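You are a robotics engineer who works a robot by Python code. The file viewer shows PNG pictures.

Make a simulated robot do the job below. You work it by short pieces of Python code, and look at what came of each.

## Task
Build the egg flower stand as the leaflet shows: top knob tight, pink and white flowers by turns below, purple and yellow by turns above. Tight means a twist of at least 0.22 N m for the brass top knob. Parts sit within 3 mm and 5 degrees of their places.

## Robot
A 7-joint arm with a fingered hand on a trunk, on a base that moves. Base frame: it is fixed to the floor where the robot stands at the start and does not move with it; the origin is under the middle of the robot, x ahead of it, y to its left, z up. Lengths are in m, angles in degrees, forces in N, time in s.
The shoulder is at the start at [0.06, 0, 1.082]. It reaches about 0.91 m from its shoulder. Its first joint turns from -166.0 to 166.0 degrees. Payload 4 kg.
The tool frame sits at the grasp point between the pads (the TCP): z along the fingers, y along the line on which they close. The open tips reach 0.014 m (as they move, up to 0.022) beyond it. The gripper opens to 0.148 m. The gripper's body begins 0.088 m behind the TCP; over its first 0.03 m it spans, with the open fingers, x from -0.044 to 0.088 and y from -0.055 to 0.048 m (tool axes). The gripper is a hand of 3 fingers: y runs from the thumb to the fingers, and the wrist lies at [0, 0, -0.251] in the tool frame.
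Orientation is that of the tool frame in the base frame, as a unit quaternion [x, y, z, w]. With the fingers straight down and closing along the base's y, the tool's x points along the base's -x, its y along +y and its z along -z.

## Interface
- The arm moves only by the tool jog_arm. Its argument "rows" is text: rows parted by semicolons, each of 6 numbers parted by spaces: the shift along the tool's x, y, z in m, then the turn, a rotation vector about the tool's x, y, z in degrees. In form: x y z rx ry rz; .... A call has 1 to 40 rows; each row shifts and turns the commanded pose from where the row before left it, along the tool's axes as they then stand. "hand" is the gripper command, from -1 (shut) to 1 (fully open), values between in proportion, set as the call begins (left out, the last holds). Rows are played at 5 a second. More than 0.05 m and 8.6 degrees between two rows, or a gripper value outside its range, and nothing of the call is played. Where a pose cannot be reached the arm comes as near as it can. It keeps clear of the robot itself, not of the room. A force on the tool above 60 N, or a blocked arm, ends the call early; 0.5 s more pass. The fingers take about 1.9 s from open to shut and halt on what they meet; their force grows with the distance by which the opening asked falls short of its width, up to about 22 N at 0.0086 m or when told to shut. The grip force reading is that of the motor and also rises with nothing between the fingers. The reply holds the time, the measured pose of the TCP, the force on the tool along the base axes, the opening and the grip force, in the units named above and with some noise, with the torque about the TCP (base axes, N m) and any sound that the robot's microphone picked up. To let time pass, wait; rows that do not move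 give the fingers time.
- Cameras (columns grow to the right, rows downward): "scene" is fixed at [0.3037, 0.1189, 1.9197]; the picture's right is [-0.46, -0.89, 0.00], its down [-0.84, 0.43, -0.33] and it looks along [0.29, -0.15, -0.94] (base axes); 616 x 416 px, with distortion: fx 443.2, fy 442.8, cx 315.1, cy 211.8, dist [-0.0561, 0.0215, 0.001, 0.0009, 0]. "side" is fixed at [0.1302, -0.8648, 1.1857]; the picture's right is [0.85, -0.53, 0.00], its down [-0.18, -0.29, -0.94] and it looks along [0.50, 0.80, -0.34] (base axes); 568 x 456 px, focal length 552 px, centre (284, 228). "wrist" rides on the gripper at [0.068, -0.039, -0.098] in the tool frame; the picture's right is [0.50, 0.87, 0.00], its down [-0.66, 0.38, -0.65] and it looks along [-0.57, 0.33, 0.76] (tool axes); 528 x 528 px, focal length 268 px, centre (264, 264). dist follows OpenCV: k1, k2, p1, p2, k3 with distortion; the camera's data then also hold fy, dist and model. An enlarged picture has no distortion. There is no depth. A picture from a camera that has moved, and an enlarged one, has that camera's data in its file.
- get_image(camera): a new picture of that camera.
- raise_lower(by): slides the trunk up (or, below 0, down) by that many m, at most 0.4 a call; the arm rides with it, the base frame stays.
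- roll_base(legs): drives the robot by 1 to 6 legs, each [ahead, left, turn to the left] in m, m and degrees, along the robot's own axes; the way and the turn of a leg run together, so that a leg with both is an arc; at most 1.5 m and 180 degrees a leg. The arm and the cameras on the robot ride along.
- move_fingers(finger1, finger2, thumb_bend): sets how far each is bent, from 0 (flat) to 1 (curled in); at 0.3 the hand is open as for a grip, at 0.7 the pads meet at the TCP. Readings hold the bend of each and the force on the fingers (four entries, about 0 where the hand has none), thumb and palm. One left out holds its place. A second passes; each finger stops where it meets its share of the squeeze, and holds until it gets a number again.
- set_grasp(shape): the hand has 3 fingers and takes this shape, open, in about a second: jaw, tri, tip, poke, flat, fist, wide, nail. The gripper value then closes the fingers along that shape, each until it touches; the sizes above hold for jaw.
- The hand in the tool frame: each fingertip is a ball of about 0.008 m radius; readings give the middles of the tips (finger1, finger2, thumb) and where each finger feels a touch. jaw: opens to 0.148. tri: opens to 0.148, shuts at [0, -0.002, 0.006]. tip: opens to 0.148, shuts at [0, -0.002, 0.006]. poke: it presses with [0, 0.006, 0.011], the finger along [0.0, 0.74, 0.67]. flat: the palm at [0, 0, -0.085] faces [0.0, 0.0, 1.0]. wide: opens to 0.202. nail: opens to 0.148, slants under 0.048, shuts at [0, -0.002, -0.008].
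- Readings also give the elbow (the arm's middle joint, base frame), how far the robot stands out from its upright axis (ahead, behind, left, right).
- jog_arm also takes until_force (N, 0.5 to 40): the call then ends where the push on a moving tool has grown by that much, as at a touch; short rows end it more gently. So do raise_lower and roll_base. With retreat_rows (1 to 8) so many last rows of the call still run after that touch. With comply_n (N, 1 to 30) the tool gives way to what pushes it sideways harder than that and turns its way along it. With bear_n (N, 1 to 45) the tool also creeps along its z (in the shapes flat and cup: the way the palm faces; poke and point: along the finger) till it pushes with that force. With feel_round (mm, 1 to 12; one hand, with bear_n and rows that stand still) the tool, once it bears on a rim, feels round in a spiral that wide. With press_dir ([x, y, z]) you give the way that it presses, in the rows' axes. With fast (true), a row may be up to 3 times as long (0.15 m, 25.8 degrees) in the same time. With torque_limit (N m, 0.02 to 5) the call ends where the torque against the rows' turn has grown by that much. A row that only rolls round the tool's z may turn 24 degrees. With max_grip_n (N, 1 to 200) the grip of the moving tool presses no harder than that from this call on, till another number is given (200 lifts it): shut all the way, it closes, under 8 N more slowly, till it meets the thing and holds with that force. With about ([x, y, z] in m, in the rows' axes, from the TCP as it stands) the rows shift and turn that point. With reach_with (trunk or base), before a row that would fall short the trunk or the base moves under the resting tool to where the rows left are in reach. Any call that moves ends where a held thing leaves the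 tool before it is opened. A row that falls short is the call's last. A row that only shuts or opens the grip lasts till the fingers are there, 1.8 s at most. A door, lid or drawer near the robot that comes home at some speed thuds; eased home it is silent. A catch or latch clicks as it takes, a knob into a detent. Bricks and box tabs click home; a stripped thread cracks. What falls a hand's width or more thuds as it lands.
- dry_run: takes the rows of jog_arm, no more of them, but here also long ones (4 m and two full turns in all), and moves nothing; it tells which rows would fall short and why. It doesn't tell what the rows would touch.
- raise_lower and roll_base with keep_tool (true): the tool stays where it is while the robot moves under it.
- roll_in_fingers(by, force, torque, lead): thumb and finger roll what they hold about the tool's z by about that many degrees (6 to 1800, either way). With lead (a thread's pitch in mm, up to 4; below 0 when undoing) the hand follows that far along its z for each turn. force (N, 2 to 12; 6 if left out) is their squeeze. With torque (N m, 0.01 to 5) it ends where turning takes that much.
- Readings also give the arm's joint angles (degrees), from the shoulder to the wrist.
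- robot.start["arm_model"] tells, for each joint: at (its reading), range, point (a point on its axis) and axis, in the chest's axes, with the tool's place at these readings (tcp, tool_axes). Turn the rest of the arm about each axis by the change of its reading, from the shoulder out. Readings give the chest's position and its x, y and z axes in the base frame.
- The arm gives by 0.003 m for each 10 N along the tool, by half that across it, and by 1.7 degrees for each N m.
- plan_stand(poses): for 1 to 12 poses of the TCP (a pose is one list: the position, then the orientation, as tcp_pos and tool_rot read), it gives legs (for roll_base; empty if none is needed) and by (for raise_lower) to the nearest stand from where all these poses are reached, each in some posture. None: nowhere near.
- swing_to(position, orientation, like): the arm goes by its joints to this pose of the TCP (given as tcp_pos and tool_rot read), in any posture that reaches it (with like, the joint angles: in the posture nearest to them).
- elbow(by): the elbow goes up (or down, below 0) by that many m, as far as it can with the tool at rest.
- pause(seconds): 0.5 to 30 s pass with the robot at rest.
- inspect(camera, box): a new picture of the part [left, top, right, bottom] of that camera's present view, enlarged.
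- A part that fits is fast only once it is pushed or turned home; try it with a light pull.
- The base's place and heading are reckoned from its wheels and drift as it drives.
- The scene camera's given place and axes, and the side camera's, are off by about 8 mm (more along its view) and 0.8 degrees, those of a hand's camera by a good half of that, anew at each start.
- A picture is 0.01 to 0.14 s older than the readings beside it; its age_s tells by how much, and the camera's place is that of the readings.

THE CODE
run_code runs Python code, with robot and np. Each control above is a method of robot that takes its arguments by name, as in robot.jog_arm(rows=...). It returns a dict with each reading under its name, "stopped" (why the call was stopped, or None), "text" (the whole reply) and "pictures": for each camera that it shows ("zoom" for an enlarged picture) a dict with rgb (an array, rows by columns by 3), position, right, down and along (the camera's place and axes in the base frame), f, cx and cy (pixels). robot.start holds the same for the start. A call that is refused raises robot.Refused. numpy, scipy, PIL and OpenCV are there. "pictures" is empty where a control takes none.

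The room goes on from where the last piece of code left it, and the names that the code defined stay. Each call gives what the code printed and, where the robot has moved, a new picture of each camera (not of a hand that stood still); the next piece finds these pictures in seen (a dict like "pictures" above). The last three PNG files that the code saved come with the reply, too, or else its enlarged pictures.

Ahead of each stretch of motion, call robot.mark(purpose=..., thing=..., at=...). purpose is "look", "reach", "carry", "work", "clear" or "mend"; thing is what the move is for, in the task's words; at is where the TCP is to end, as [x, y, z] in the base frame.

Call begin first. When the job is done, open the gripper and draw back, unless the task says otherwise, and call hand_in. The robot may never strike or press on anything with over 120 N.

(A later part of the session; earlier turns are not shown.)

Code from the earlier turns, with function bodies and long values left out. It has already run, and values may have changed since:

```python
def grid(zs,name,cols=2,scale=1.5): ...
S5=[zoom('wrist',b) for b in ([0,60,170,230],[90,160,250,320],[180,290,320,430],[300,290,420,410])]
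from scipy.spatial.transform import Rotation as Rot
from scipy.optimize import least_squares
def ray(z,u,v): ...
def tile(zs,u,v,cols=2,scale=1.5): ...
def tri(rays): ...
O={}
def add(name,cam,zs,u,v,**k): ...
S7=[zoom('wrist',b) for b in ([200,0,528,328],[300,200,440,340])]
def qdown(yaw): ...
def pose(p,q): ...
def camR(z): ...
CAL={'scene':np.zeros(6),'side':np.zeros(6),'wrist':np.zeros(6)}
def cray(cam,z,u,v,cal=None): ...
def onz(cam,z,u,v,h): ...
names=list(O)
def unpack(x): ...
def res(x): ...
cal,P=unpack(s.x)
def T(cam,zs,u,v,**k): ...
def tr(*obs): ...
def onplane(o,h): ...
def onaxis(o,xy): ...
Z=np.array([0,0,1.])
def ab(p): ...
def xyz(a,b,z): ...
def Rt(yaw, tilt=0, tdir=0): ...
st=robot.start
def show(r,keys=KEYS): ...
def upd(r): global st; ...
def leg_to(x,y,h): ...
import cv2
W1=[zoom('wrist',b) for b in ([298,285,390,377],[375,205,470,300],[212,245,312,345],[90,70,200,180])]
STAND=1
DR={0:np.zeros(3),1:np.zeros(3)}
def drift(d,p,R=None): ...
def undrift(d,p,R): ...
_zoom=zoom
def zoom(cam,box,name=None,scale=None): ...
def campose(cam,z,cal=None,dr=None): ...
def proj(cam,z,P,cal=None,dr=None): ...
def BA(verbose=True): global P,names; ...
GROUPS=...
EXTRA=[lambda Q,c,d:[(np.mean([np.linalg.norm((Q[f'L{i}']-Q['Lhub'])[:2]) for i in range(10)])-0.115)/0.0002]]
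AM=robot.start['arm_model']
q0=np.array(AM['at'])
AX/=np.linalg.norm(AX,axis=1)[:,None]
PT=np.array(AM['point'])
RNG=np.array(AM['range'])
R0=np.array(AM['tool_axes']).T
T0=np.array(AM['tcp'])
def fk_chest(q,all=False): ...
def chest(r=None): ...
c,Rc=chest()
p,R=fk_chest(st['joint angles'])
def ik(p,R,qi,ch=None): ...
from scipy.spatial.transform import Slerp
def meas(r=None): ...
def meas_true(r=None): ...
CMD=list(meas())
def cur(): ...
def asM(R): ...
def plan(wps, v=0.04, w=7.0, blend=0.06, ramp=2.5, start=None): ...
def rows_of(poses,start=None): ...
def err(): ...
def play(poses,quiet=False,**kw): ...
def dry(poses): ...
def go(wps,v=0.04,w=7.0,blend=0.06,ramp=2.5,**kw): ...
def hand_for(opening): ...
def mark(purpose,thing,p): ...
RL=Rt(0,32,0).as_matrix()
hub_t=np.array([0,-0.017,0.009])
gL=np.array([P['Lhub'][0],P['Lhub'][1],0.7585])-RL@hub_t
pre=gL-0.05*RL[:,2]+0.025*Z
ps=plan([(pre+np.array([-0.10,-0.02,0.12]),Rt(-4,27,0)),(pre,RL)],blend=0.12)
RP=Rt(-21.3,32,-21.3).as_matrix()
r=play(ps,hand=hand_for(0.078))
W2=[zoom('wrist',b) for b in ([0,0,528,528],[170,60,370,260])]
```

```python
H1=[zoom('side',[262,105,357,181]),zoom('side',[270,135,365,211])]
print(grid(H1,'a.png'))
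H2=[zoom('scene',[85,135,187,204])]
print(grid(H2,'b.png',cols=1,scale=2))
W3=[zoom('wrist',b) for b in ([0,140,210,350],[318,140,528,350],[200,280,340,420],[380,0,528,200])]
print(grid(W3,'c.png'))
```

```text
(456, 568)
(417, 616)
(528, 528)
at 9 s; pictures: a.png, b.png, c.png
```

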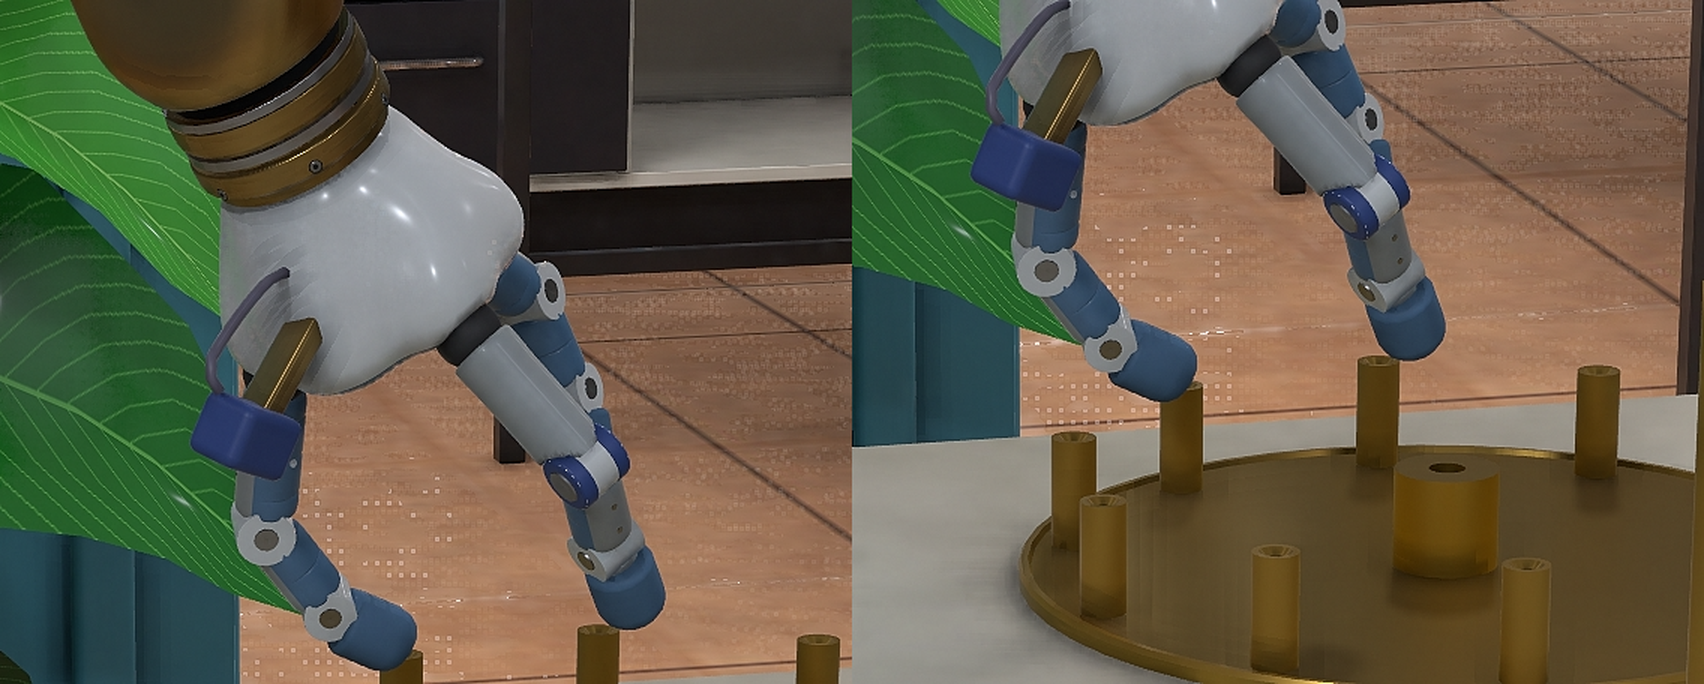

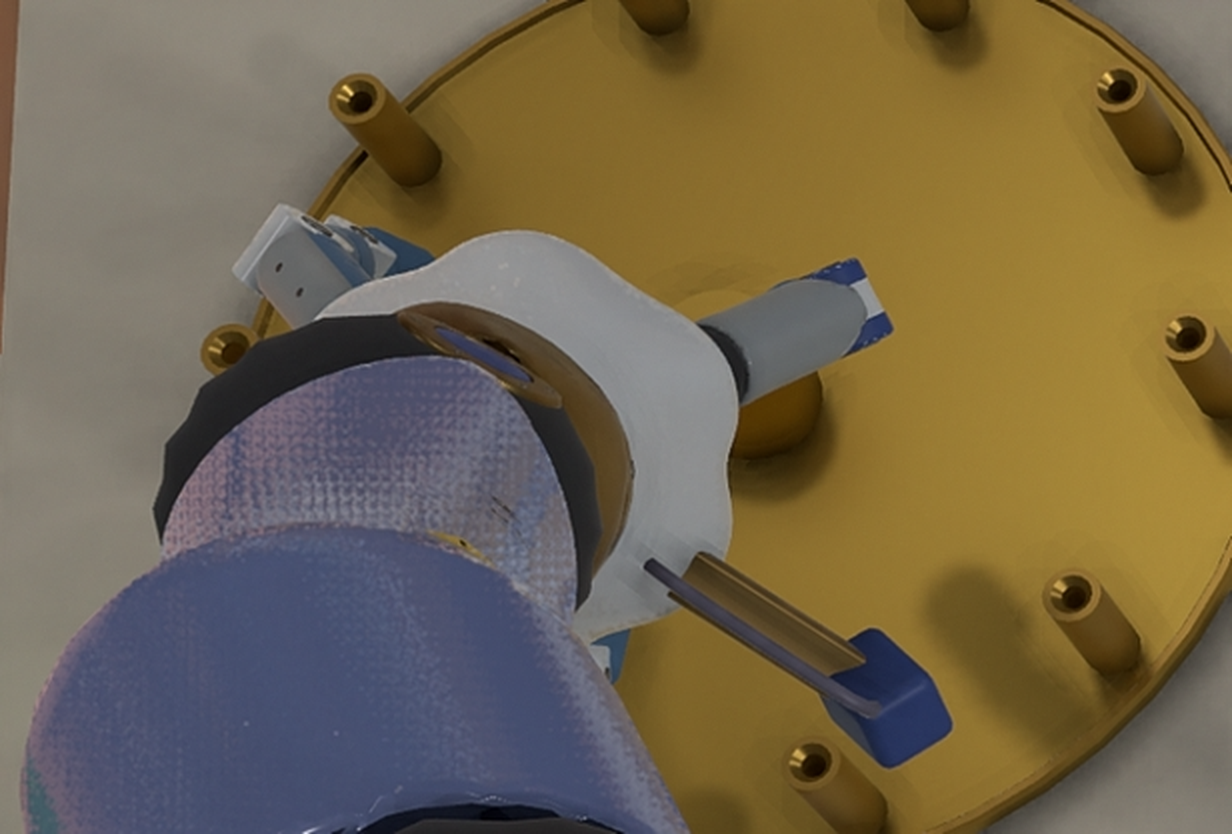

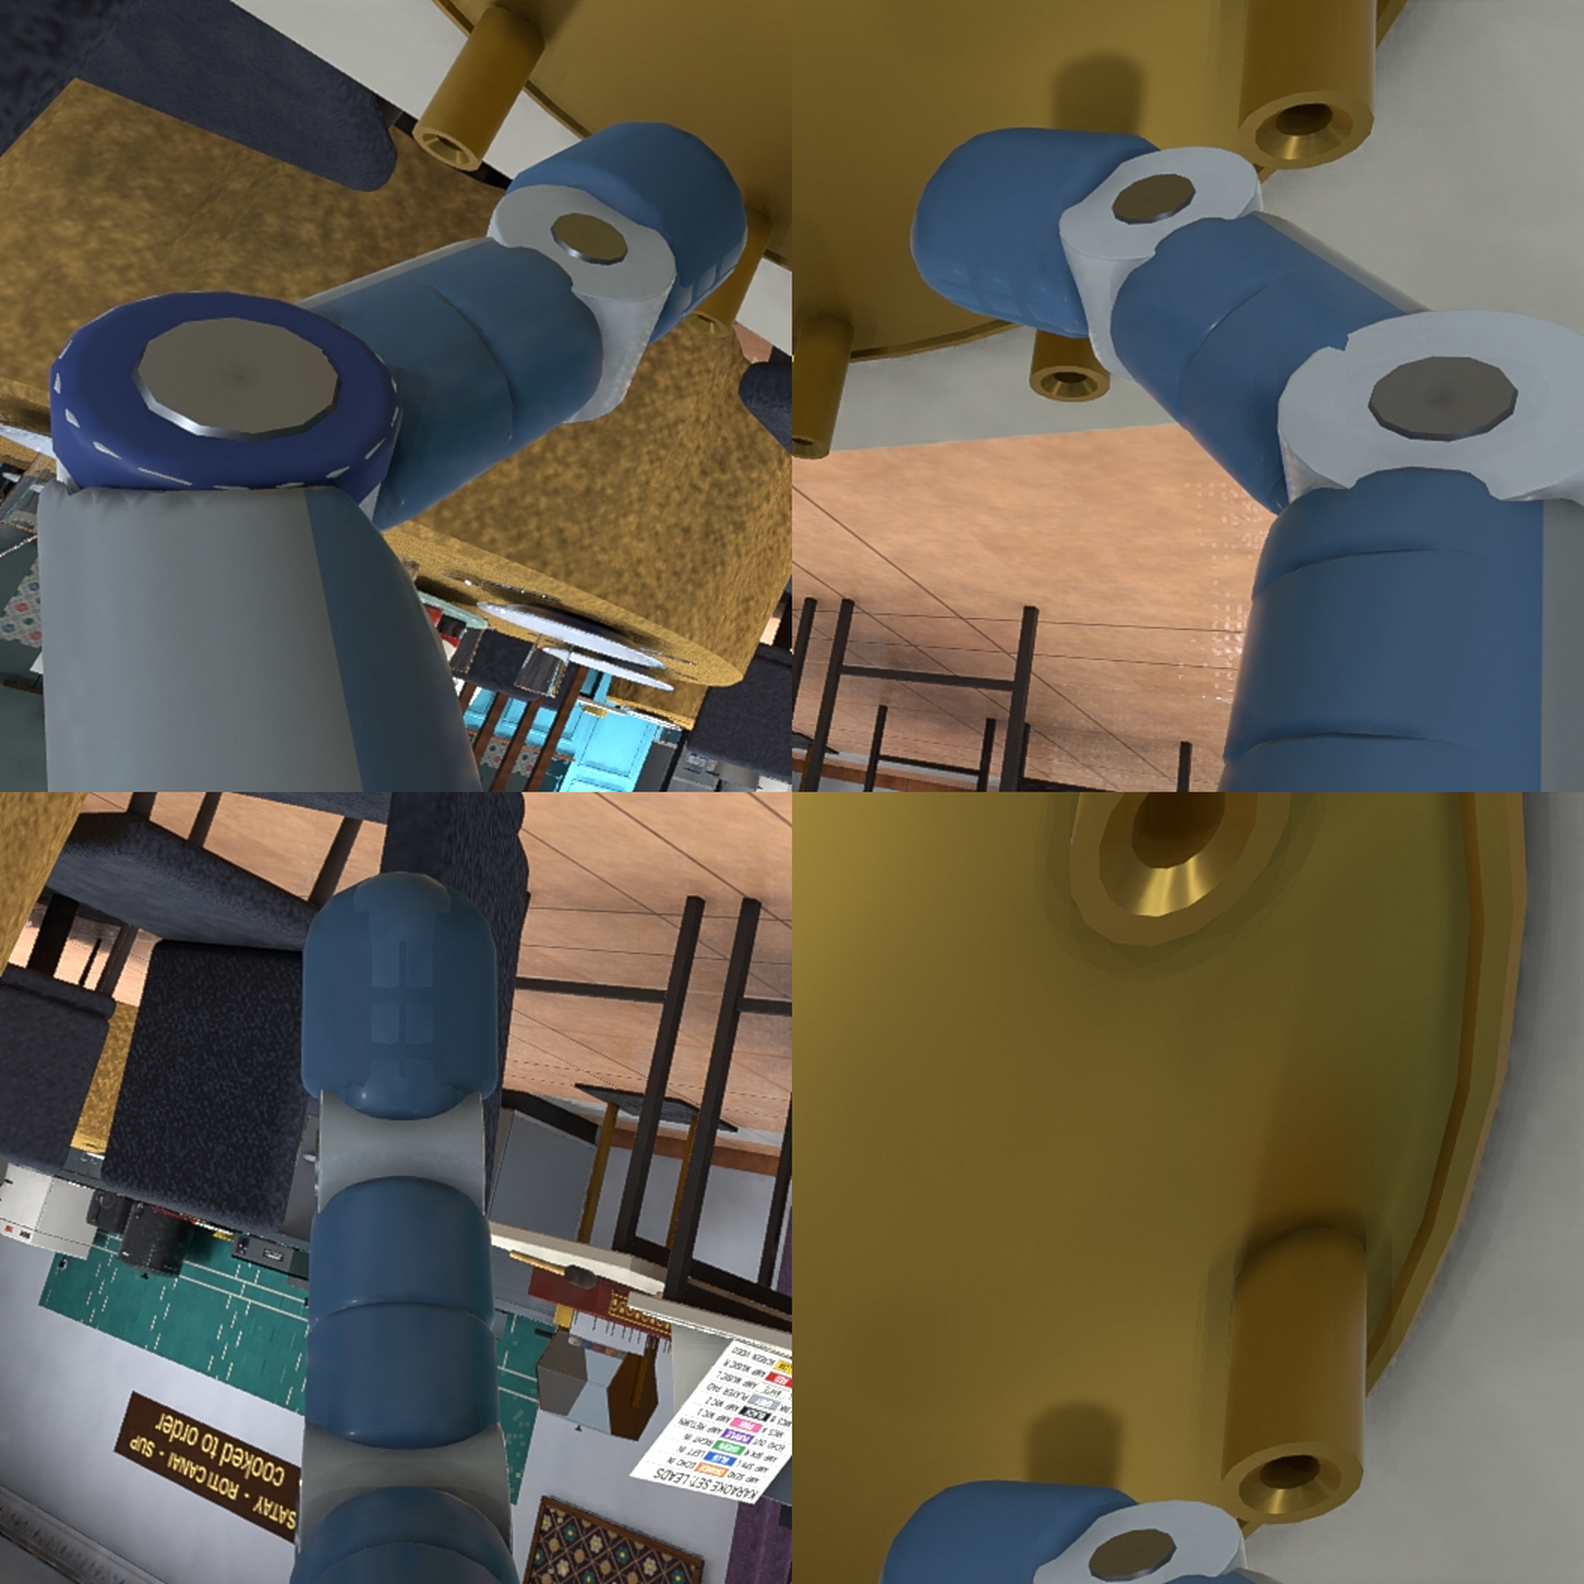

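```python
add('Lhub','wrist',W2,1076,446); add('L8','wrist',W2,1389,783); add('L9','wrist',W2,1121,752)
add('L2','wrist',W3,447,147); add('L6','wrist',W3,1306,128); add('L7','wrist',W3,1070,382); add('L5','wrist',W2,635,17)
s=BA()
for k in ['Lhub','L2','L5','L6','L7','L8','L9','rodtop']: print(k,P[k],[np.round(proj(c,z,P[k])-[u,v],1).tolist() for c,z,u,v in O[k]])
pt,Rr=cur()
def intool(p): return Rr.T@(p-pt)
def cyl(p,az):
    a=np.radians(az); return np.array([p[0]*np.cos(a)+p[1]*np.sin(a),-p[0]*np.sin(a)+p[1]*np.cos(a),p[2]])
for n,a,b,az in (('f1 knuckle',(266,540),(1443,397),30),('f1 dist',(329,618),(1153,198),30),('th knuckle',(563,487),(237,375),-90),('th dist',(587,561),(589,237),-90)):
    p,e=tr(T('side',H1,*a),T('wrist',W3,*b)); print(n,cyl(intool(p),az),np.array(e))
print('cam in tool',intool(campose('wrist',W2[0])[0]))
ft=np.array(st['fingertips']); print([ (proj('side',H1[0],pt+Rr@f)*1.5).round() for f in ft]); print([[(proj('wrist',z,pt+Rr@f)*1.5).round() for z in W3[:3]] for f in ft])
```

```text
rms 8.240681955309059
scene [ -7.8082 -10.6532  -5.611 ] [-0.2308  0.8287 -0.2224] sd [3.9118 4.0245 1.8792] [0.1755 0.147  0.1282]
side [-6.3763  2.9752  4.3485] [ 0.1076 -0.1331  0.5427] sd [3.0382 3.2607 4.2681] [0.0791 0.1199 0.0696]
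wrist [-0.5004  0.9944 -3.8256] [ 0.0116 -0.3995 -0.3486] sd [2.8487 2.6969 2.7574] [0.0712 0.0959 0.1227]
drift 1 [ 2.9506 -2.7532] 0.11458427287534774
Lhub [1.0132 0.295  0.7731] [[0.9, 0.5], [0.3, -0.1], [-1.0, 0.9], [1.3, 0.6]]
L2 [1.0382 0.1879 0.7768] [[-11.4, -3.0], [-0.4, -4.4], [7.1, 7.3], [-124.9, -168.8]]
L5 [0.8986 0.3118 0.7772] [[0.4, 0.4], [-0.4, 0.6], [-0.8, 0.9], [0.1, 0.5]]
L6 [0.93   0.3761 0.7771] [[0.1, 0.3], [-1.2, 0.1], [1.0, 0.6], [-2.5, -0.4]]
L7 [0.993  0.4092 0.7771] [[-0.2, -0.5], [-0.3, -0.0], [0.1, 1.4], [0.3, -1.0]]
L8 [1.0637 0.3988 0.7771] [[0.4, 0.2], [0.4, 0.5], [0.5, 2.1], [0.5, 0.7]]
L9 [1.1144 0.3489 0.7771] [[0.8, -0.1], [0.1, 0.5], [-0.3, 1.8], [1.5, 1.7]]
rodtop [ 0.8456 -0.0235  0.9793] [[0.7, 0.9], [0.5, -0.5], [0.3, -0.9]]
f1 knuckle [ 0.0683 -0.005  -0.0456] [0.0005 0.0005]
f1 dist [ 0.0634 -0.0062 -0.0126] [0. 0.]
th knuckle [ 0.0641  0.0123 -0.049 ] [0.0007 0.0007]
th dist [ 0.0514  0.0109 -0.0166] [0.0004 0.0004]
cam in tool [ 0.0689 -0.0401 -0.102 ]
[array([405., 628.]), array([587., 462.]), array([638., 592.])]
[[array([1349.,  237.]), array([150., 237.]), array([ 893., -437.])], [array([1009.,  626.]), array([-191.,  626.]), array([382., 146.])], [array([664., 232.]), array([-536.,  232.]), array([-136., -444.])]]
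at 9 s; pictures: none, as the robot has not moved
```

```python
O['L2'].pop(); add('L1','wrist',W3,447,147); add('L2','wrist',W2,78,147)
HP={}
for n,a,b in (('hf1k',(266,540),(1443,397)),('hf1d',(329,618),(1153,198)),('hthk',(563,487),(237,375)),('hthd',(587,561),(589,237))):
    add(n,'side',H1,*a); add(n,'wrist',W3,*b)
s=BA()
for k in ['Lhub','L1','L2','L5','L6','L7','L8','L9','rodtop','hf1k','hf1d','hthk','hthd']: print(k,P[k],[np.round(proj(c,z,P[k])-[u,v],1).tolist() for c,z,u,v in O[k]])
pt,Rr=cur()
for n,az in (('hf1k',30),('hf1d',30),('hthk',-90),('hthd',-90)): print(n,cyl(intool(P[n]),az))
print('cam in tool',intool(campose('wrist',W2[0])[0]))
print('nominal cam in tool',CMD[1].T@(W2[0]['position']-CMD[0]), CMD[1].T@camR(W2[0]))
```

```text
rms 0.5580312108850538
scene [ -6.2793 -12.0572  -3.8998] [-0.3119  0.7962 -0.1732] sd [3.6952 3.8935 1.7147] [0.1682 0.14   0.112 ]
side [-7.3135  2.753   5.924 ] [ 0.1265 -0.1046  0.5679] sd [2.9272 2.9059 4.0522] [0.0756 0.1056 0.0635]
wrist [-0.6687  0.831  -3.4188] [-0.0202 -0.3948 -0.3189] sd [2.8627 2.3807 2.6905] [0.0691 0.0888 0.1057]
drift 1 [ 2.448  -3.1571] 0.10693930819234207
Lhub [1.012  0.2941 0.7739] [[0.2, 0.6], [0.1, 0.2], [-0.4, 0.6], [0.0, 0.5]]
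L1 [1.0936 0.2137 0.7782] [[0.5, -0.6], [-0.5, -0.0], [0.1, -0.2], [-0.4, 1.5]]
L2 [1.031  0.1805 0.7781] [[-0.1, -0.5], [-0.8, -0.1], [-0.5, 0.8], [-0.6, 0.2]]
L5 [0.898  0.3107 0.7783] [[-0.4, -0.0], [0.2, 0.3], [-0.5, 1.5], [0.6, -0.5]]
L6 [0.929  0.3744 0.7782] [[0.0, 0.0], [-0.8, 0.1], [0.8, 0.7], [-1.2, -0.5]]
L7 [0.9916 0.4074 0.7782] [[0.0, -0.5], [-0.2, 0.1], [-0.0, 1.2], [0.5, -0.4]]
L8 [1.062  0.3971 0.7782] [[0.4, 0.4], [0.2, 0.6], [0.6, 1.7], [-0.0, 1.4]]
L9 [1.1127 0.3475 0.7782] [[0.5, 0.0], [-0.1, 0.5], [-0.1, 1.5], [0.2, 2.4]]
rodtop [ 0.8442 -0.0242  0.9798] [[0.6, 1.2], [0.4, -0.6], [0.3, -0.9]]
hf1k [0.8989 0.3426 0.8406] [[-0.7, -0.2], [-1.5, -0.6]]
hf1d [0.9196 0.3394 0.8146] [[0.5, -0.1], [1.0, -0.2]]
hthk [0.9395 0.2504 0.8688] [[0.1, -1.0], [0.6, -3.2]]
hthd [0.9577 0.263  0.8422] [[0.1, -0.4], [0.5, -1.0]]
hf1k [ 0.0677 -0.0064 -0.0469]
hf1d [ 0.0628 -0.0072 -0.0139]
hthk [ 0.0639  0.0124 -0.0493]
hthd [ 0.0513  0.011  -0.0171]
cam in tool [ 0.0686 -0.0402 -0.1016]
nominal cam in tool [ 0.0676 -0.0388 -0.0984] [[ 0.498  -0.6585 -0.5642]
 [ 0.8671  0.3794  0.3227]
 [ 0.0016 -0.65    0.76  ]]
at 9 s; pictures: none, as the robot has not moved
```

```python
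def overlay(z,items,scale=1.5):
    cam=z['cam']; im=cv2.resize(z['rgb'],None,fx=scale,fy=scale,interpolation=cv2.INTER_CUBIC).copy()
    o,R=campose(cam,z)
    for it in items:
        col=it[-1]
        if it[0]=='ball':
            c,r=it[1],it[2]; d=c-o; d/=np.linalg.norm(d); e1=np.cross(d,[0.3,0.5,0.8]); e1/=np.linalg.norm(e1); e2=np.cross(d,e1)
            pts=c+r*(np.outer(np.cos(TH),e1)+np.outer(np.sin(TH),e2))
        elif it[0]=='circ':
            c,r=it[1],it[2]; n=it[3] if len(it)>4 else Z; e1=np.cross(n,[1,0.1,0]); e1/=np.linalg.norm(e1); e2=np.cross(n,e1)
            pts=c+r*(np.outer(np.cos(TH),e1)+np.outer(np.sin(TH),e2))
        else: pts=np.array(it[1])
        if np.any((pts-o)@R[:,2]<0.005): continue
        uv=proj(cam,z,pts)*scale-0.5
        if np.abs(uv).max()>2e4: continue
        cv2.polylines(im,[np.round(uv*16).astype(np.int32)],False,col,1,cv2.LINE_AA,4)
    return {'rgb':im}
TH=np.linspace(0,2*np.pi,49); RED=(255,0,0); GRN=(0,255,0); CYA=(0,255,255)
def tips():
    p,R=cur(); return [p+R@np.array(f) for f in st['fingertips']]
its=[('ball',t,0.008,RED) for t in tips()]+[('ball',t,0.001,RED) for t in tips()]
grid([overlay(z,its) for z in W3[:3]]+[overlay(H1[1],its)],'a.png',scale=1)
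```

```text
at 9 s; pictures: a.png
```

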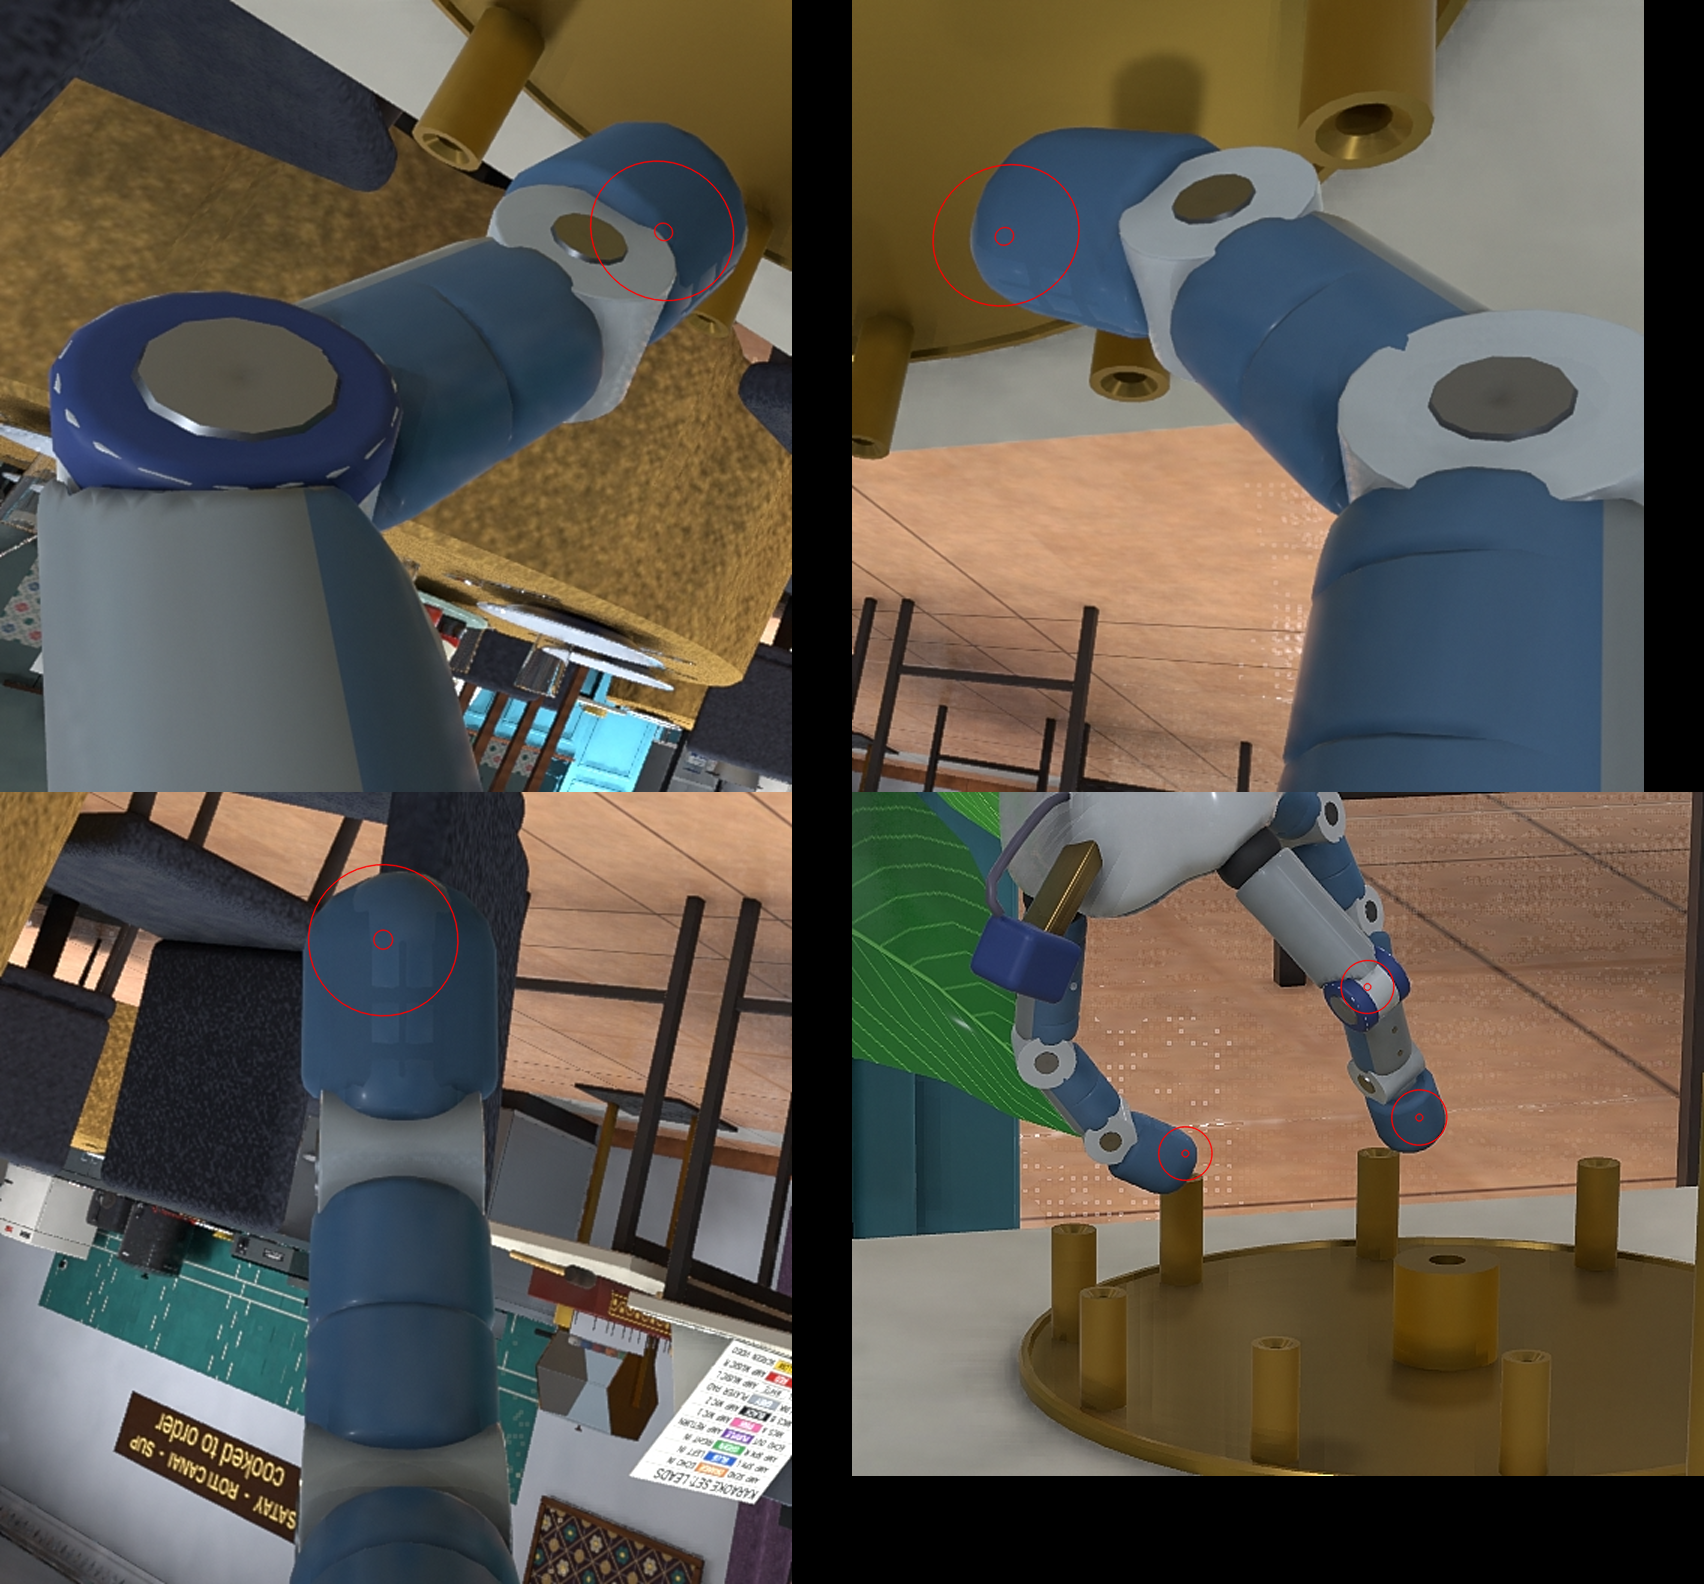

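```python
al=np.array([-0.5668,0.3272,0.7557]); al/=np.linalg.norm(al); rt=np.array([0.5,0.8660254,0]); 
MR=np.array([rt,np.cross(al,rt),al]).T; MP=np.array([0.0677,-0.0391,-0.0986]); print(MR)
def cam_in_tool(cal=None):
    c=(cal or CAL)['wrist']; return MP+MR@c[:3], MR@Rot.from_rotvec(c[3:]).as_matrix()
def tproj(z,Pt,cal=None):
    o,R=cam_in_tool(cal); q=(np.asarray(Pt)-o)@R
    return np.stack([z['cx']+z['f']*q[...,0]/q[...,2], z['cy']+z['f']*q[...,1]/q[...,2]],-1)
def tray(z,u,v):
    o,R=cam_in_tool(); d=R@np.array([(u-z['cx'])/z['f'],(v-z['cy'])/z['f'],1]); return o,d/np.linalg.norm(d)
def er(az): return np.array([np.cos(np.radians(az)),np.sin(np.radians(az)),0])
def handcon(Q,cal,dr):
    r=[]
    # finger 2 lies in the plane of azimuth 150
    for (u,v),pnt in (((400,1000-792),0.048*er(150)+[0,0,0.003]),((402,1300-792),0.064*er(150)+[0,0,-0.028])):
        r.append((tproj(W3[2],pnt,cal)[0]-u/1.5)/2.0)
    a=tproj(W3[1],0.0485*er(30)+[0,0,0.005],cal)*1.5-[208,220]; b=tproj(W3[0],0.0485*er(-90)+[0,0,0.005],cal)*1.5-[660,208]; c=tproj(W3[2],0.0485*er(150)+[0,0,0.005],cal)*1.5-[400,170]
    r+=list(a/15)+list(b/15)+[c[1]/15]
    return r
EXTRA.append(handcon)
s=BA(); print(np.round(handcon(P,CAL,DR),2))
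for k in ['Lhub','rodtop','Shub','spacer','knob','F00']: print(k,P[k],undrift(DR[1],P[k],np.eye(3))[0])
pt,Rr=cur()
for n,az in (('hf1k',30),('hf1d',30),('hthk',-90),('hthd',-90)): print(n,cyl(intool(P[n]),az))
its=[('ball',t,0.008,RED) for t in tips()]+[('ball',t,0.001,RED) for t in tips()]
grid([overlay(z,its) for z in W3[:3]]+[overlay(H1[1],its)],'a.png',scale=1)
```

```text
[[ 0.5    -0.6547 -0.567 ]
 [ 0.866   0.378   0.3273]
 [ 0.     -0.6547  0.7559]]
rms 0.5664860691842388
scene [ -4.7803 -14.1196  -4.146 ] [-0.299   0.7499 -0.1575] sd [2.7445 3.1661 1.3254] [0.1667 0.1237 0.0888]
side [-5.1798  2.943   5.1476] [ 0.1708 -0.1004  0.5671] sd [1.8092 2.1995 1.9938] [0.071  0.0788 0.057 ]
wrist [-3.2283  1.2886 -3.4647] [-0.0701 -0.3558 -0.2944] sd [0.2553 1.1678 1.6795] [0.0625 0.0554 0.091 ]
drift 1 [ 3.0639 -2.5676] 0.10045260804913936
[ 0.14 -0.26 -0.8   0.19  0.58  0.81 -1.1 ]
Lhub [1.0139 0.2927 0.7751] [1.0113 0.2935 0.7751]
rodtop [ 0.8459 -0.0258  0.9807] [ 0.8428 -0.0247  0.9807]
Shub [0.7752 0.4093 0.7757] [0.7729 0.4105 0.7757]
spacer [0.585  0.2488 0.8264] [0.5824 0.2503 0.8264]
knob [0.6423 0.4113 0.7916] [0.64   0.4127 0.7916]
F00 [ 0.4302 -0.246   0.9201] [ 0.4267 -0.2441  0.9201]
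hf1k [ 0.0654 -0.0072 -0.0472]
hf1d [ 0.0604 -0.0081 -0.0143]
hthk [ 0.0659  0.0108 -0.0497]
hthd [ 0.0533  0.0095 -0.0175]
at 9 s; pictures: a.png
```

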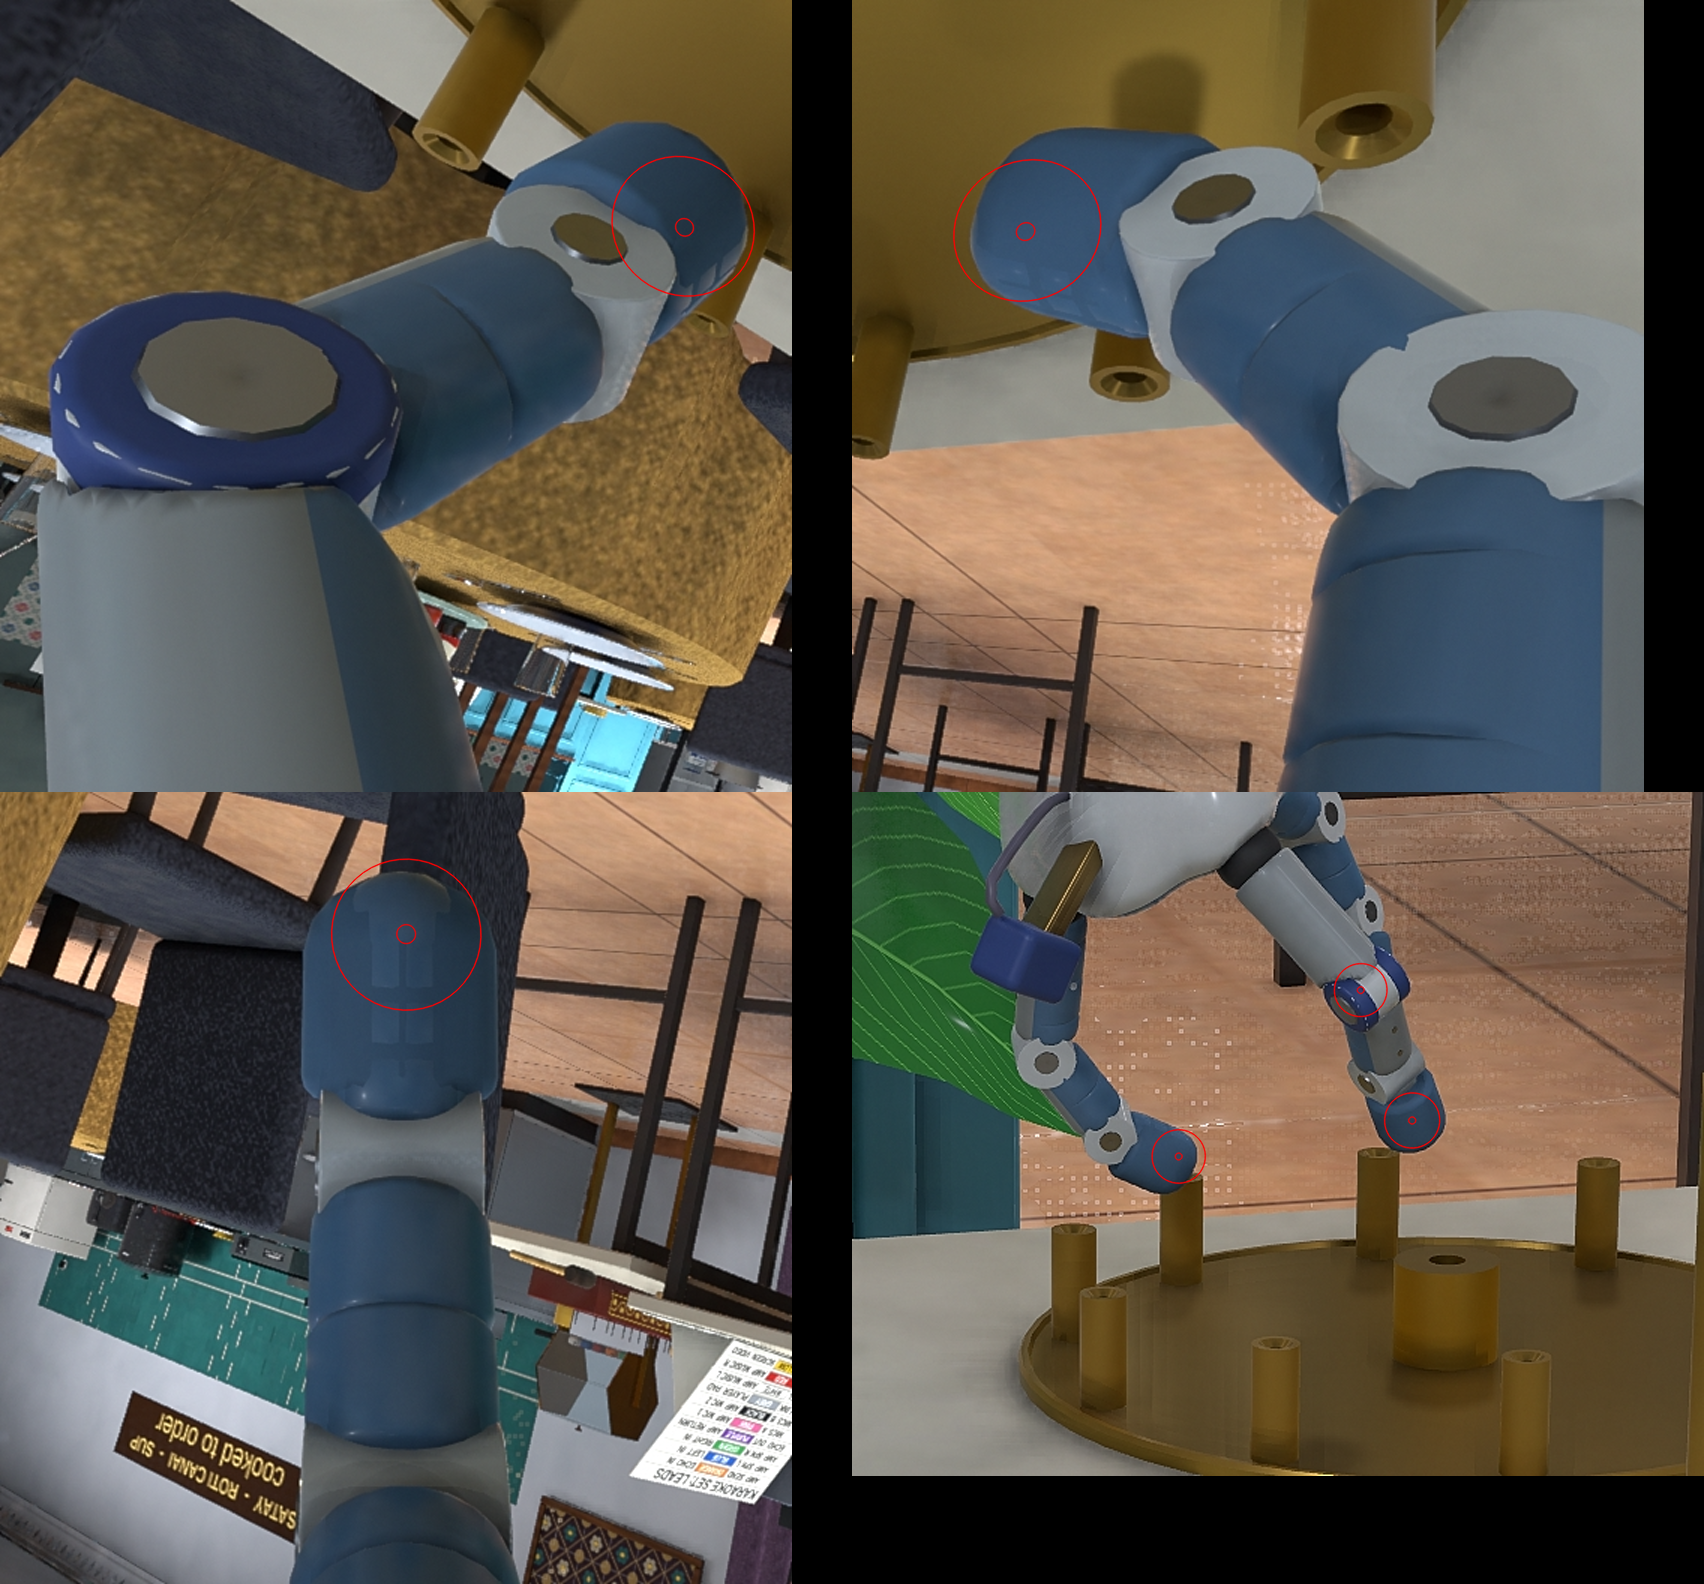

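```python
r=upd(robot.move_fingers(finger1=0.645,finger2=0.645)); show(r); print(r['fingertips'])
H3=[zoom('side',[270,135,365,211])]; W4=[zoom('wrist',[110,100,430,420])]
its=[('ball',t,0.008,RED) for t in tips()]
grid([overlay(H3[0],its),overlay(W4[0],its)],'a.png',scale=1)
```

```text
stopped: None | time: 10.5 | tcp_pos: [0.9752, 0.3158, 0.8329] | tool_rot: [0.002, 0.962, -0.001, 0.275] | ft_force: [-0.2, 0.2, 0.4] | wrist_torque: [-0.01, 0.0, 0.0] | opening: 0.0443 | finger_force: 0.1 | bend: [0.64, 0.64, 0.49] | finger forces: [0.0, 0.0, 0.0, 0.0, 0.0, 0.0] | joint angles: [-34.0, 63.3, -3.8, 76.9, -21.9, 9.4, -56.4]
[[0.0171, 0.01, 0.0055], [-0.0171, 0.0098, 0.0062], [-0.0003, -0.047, 0.0066]]
at 11 s; pictures: scene, wrist, side, a.png
```

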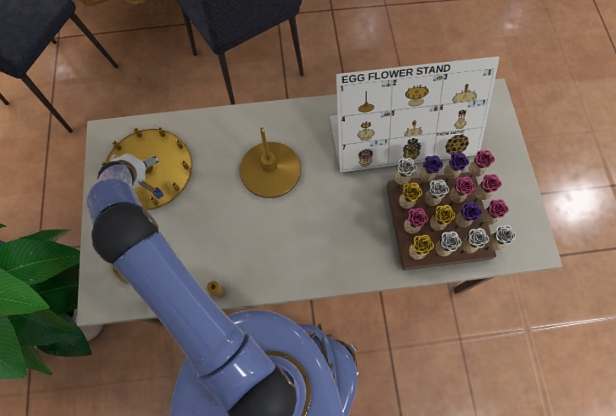

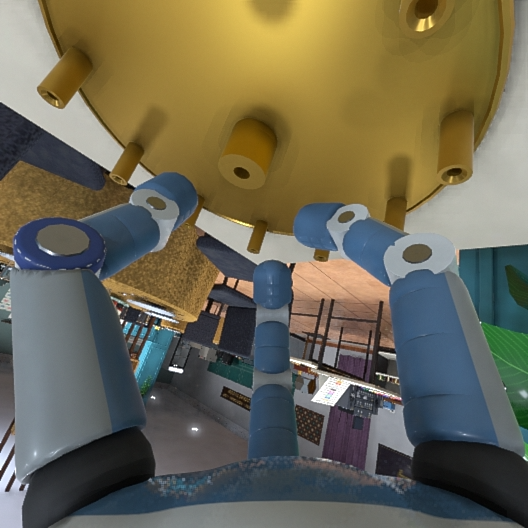

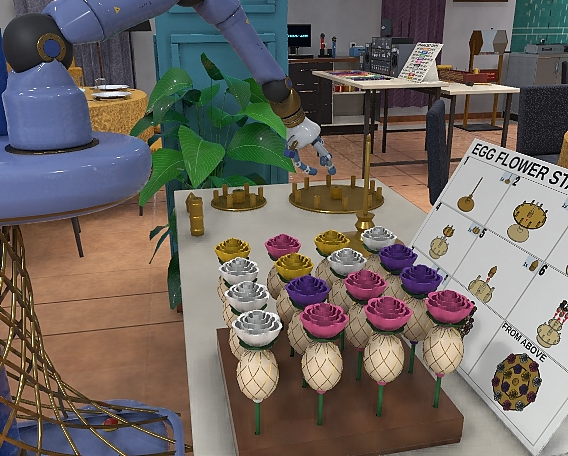

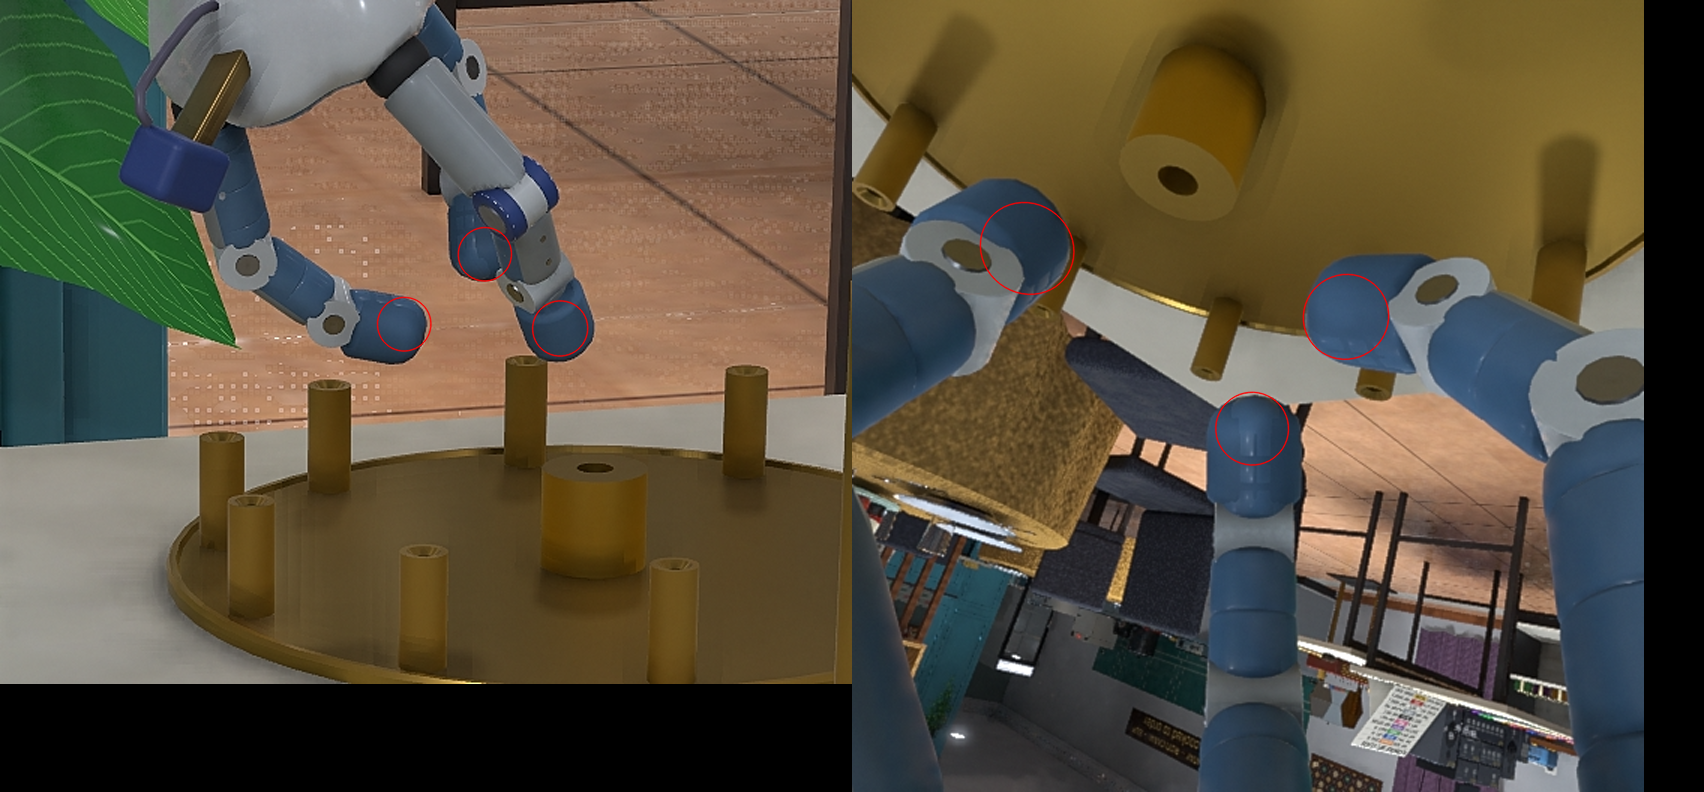

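```python
hub_t=np.array([0,-0.0165,0.006])
gL=np.array([P['Lhub'][0],P['Lhub'][1],0.765])-RL@hub_t
mark('reach','large plate',gL)
r=go([(gL+0.022*Z,RL),(gL,RL)],v=0.012,blend=0.02,ramp=1.5,until_force=4)
H3=[zoom('side',[285,150,380,226])]; W4=[zoom('wrist',[110,100,430,420])]
hubc=np.array([*P['Lhub'][:2],0.775])
its=[('ball',t,0.008,RED) for t in tips()]+[('circ',hubc,0.016,GRN),('circ',hubc,0.0055,GRN)]
grid([overlay(H3[0],its),overlay(W4[0],its)],'a.png',scale=1)
print([np.round(t-hubc,4) for t in tips()])
```

```text
stopped: None | time: 14.0 | tcp_pos: [1.0086, 0.3107, 0.7693] | tool_rot: [0.002, 0.962, -0.001, 0.274] | ft_force: [0.0, 0.4, 0.1] | wrist_torque: [-0.01, -0.01, 0.03] | opening: 0.0443 | finger_force: 0.0 | bend: [0.64, 0.64, 0.49] | finger forces: [0.0, 0.1, 0.0, 0.0, 0.0, 0.1] | joint angles: [-30.8, 77.0, -0.7, 59.7, -22.7, 13.0, -58.6]
   track err mm/deg [ 0.44  0.72 -0.79] [-0.05  0.2  -0.15]
[array([-0.0148,  0.0265, -0.0186]), array([ 0.0146,  0.0263, -0.0011]), array([ 0.0006, -0.0305, -0.0103])]
at 14 s; pictures: scene, wrist, side, a.png
```

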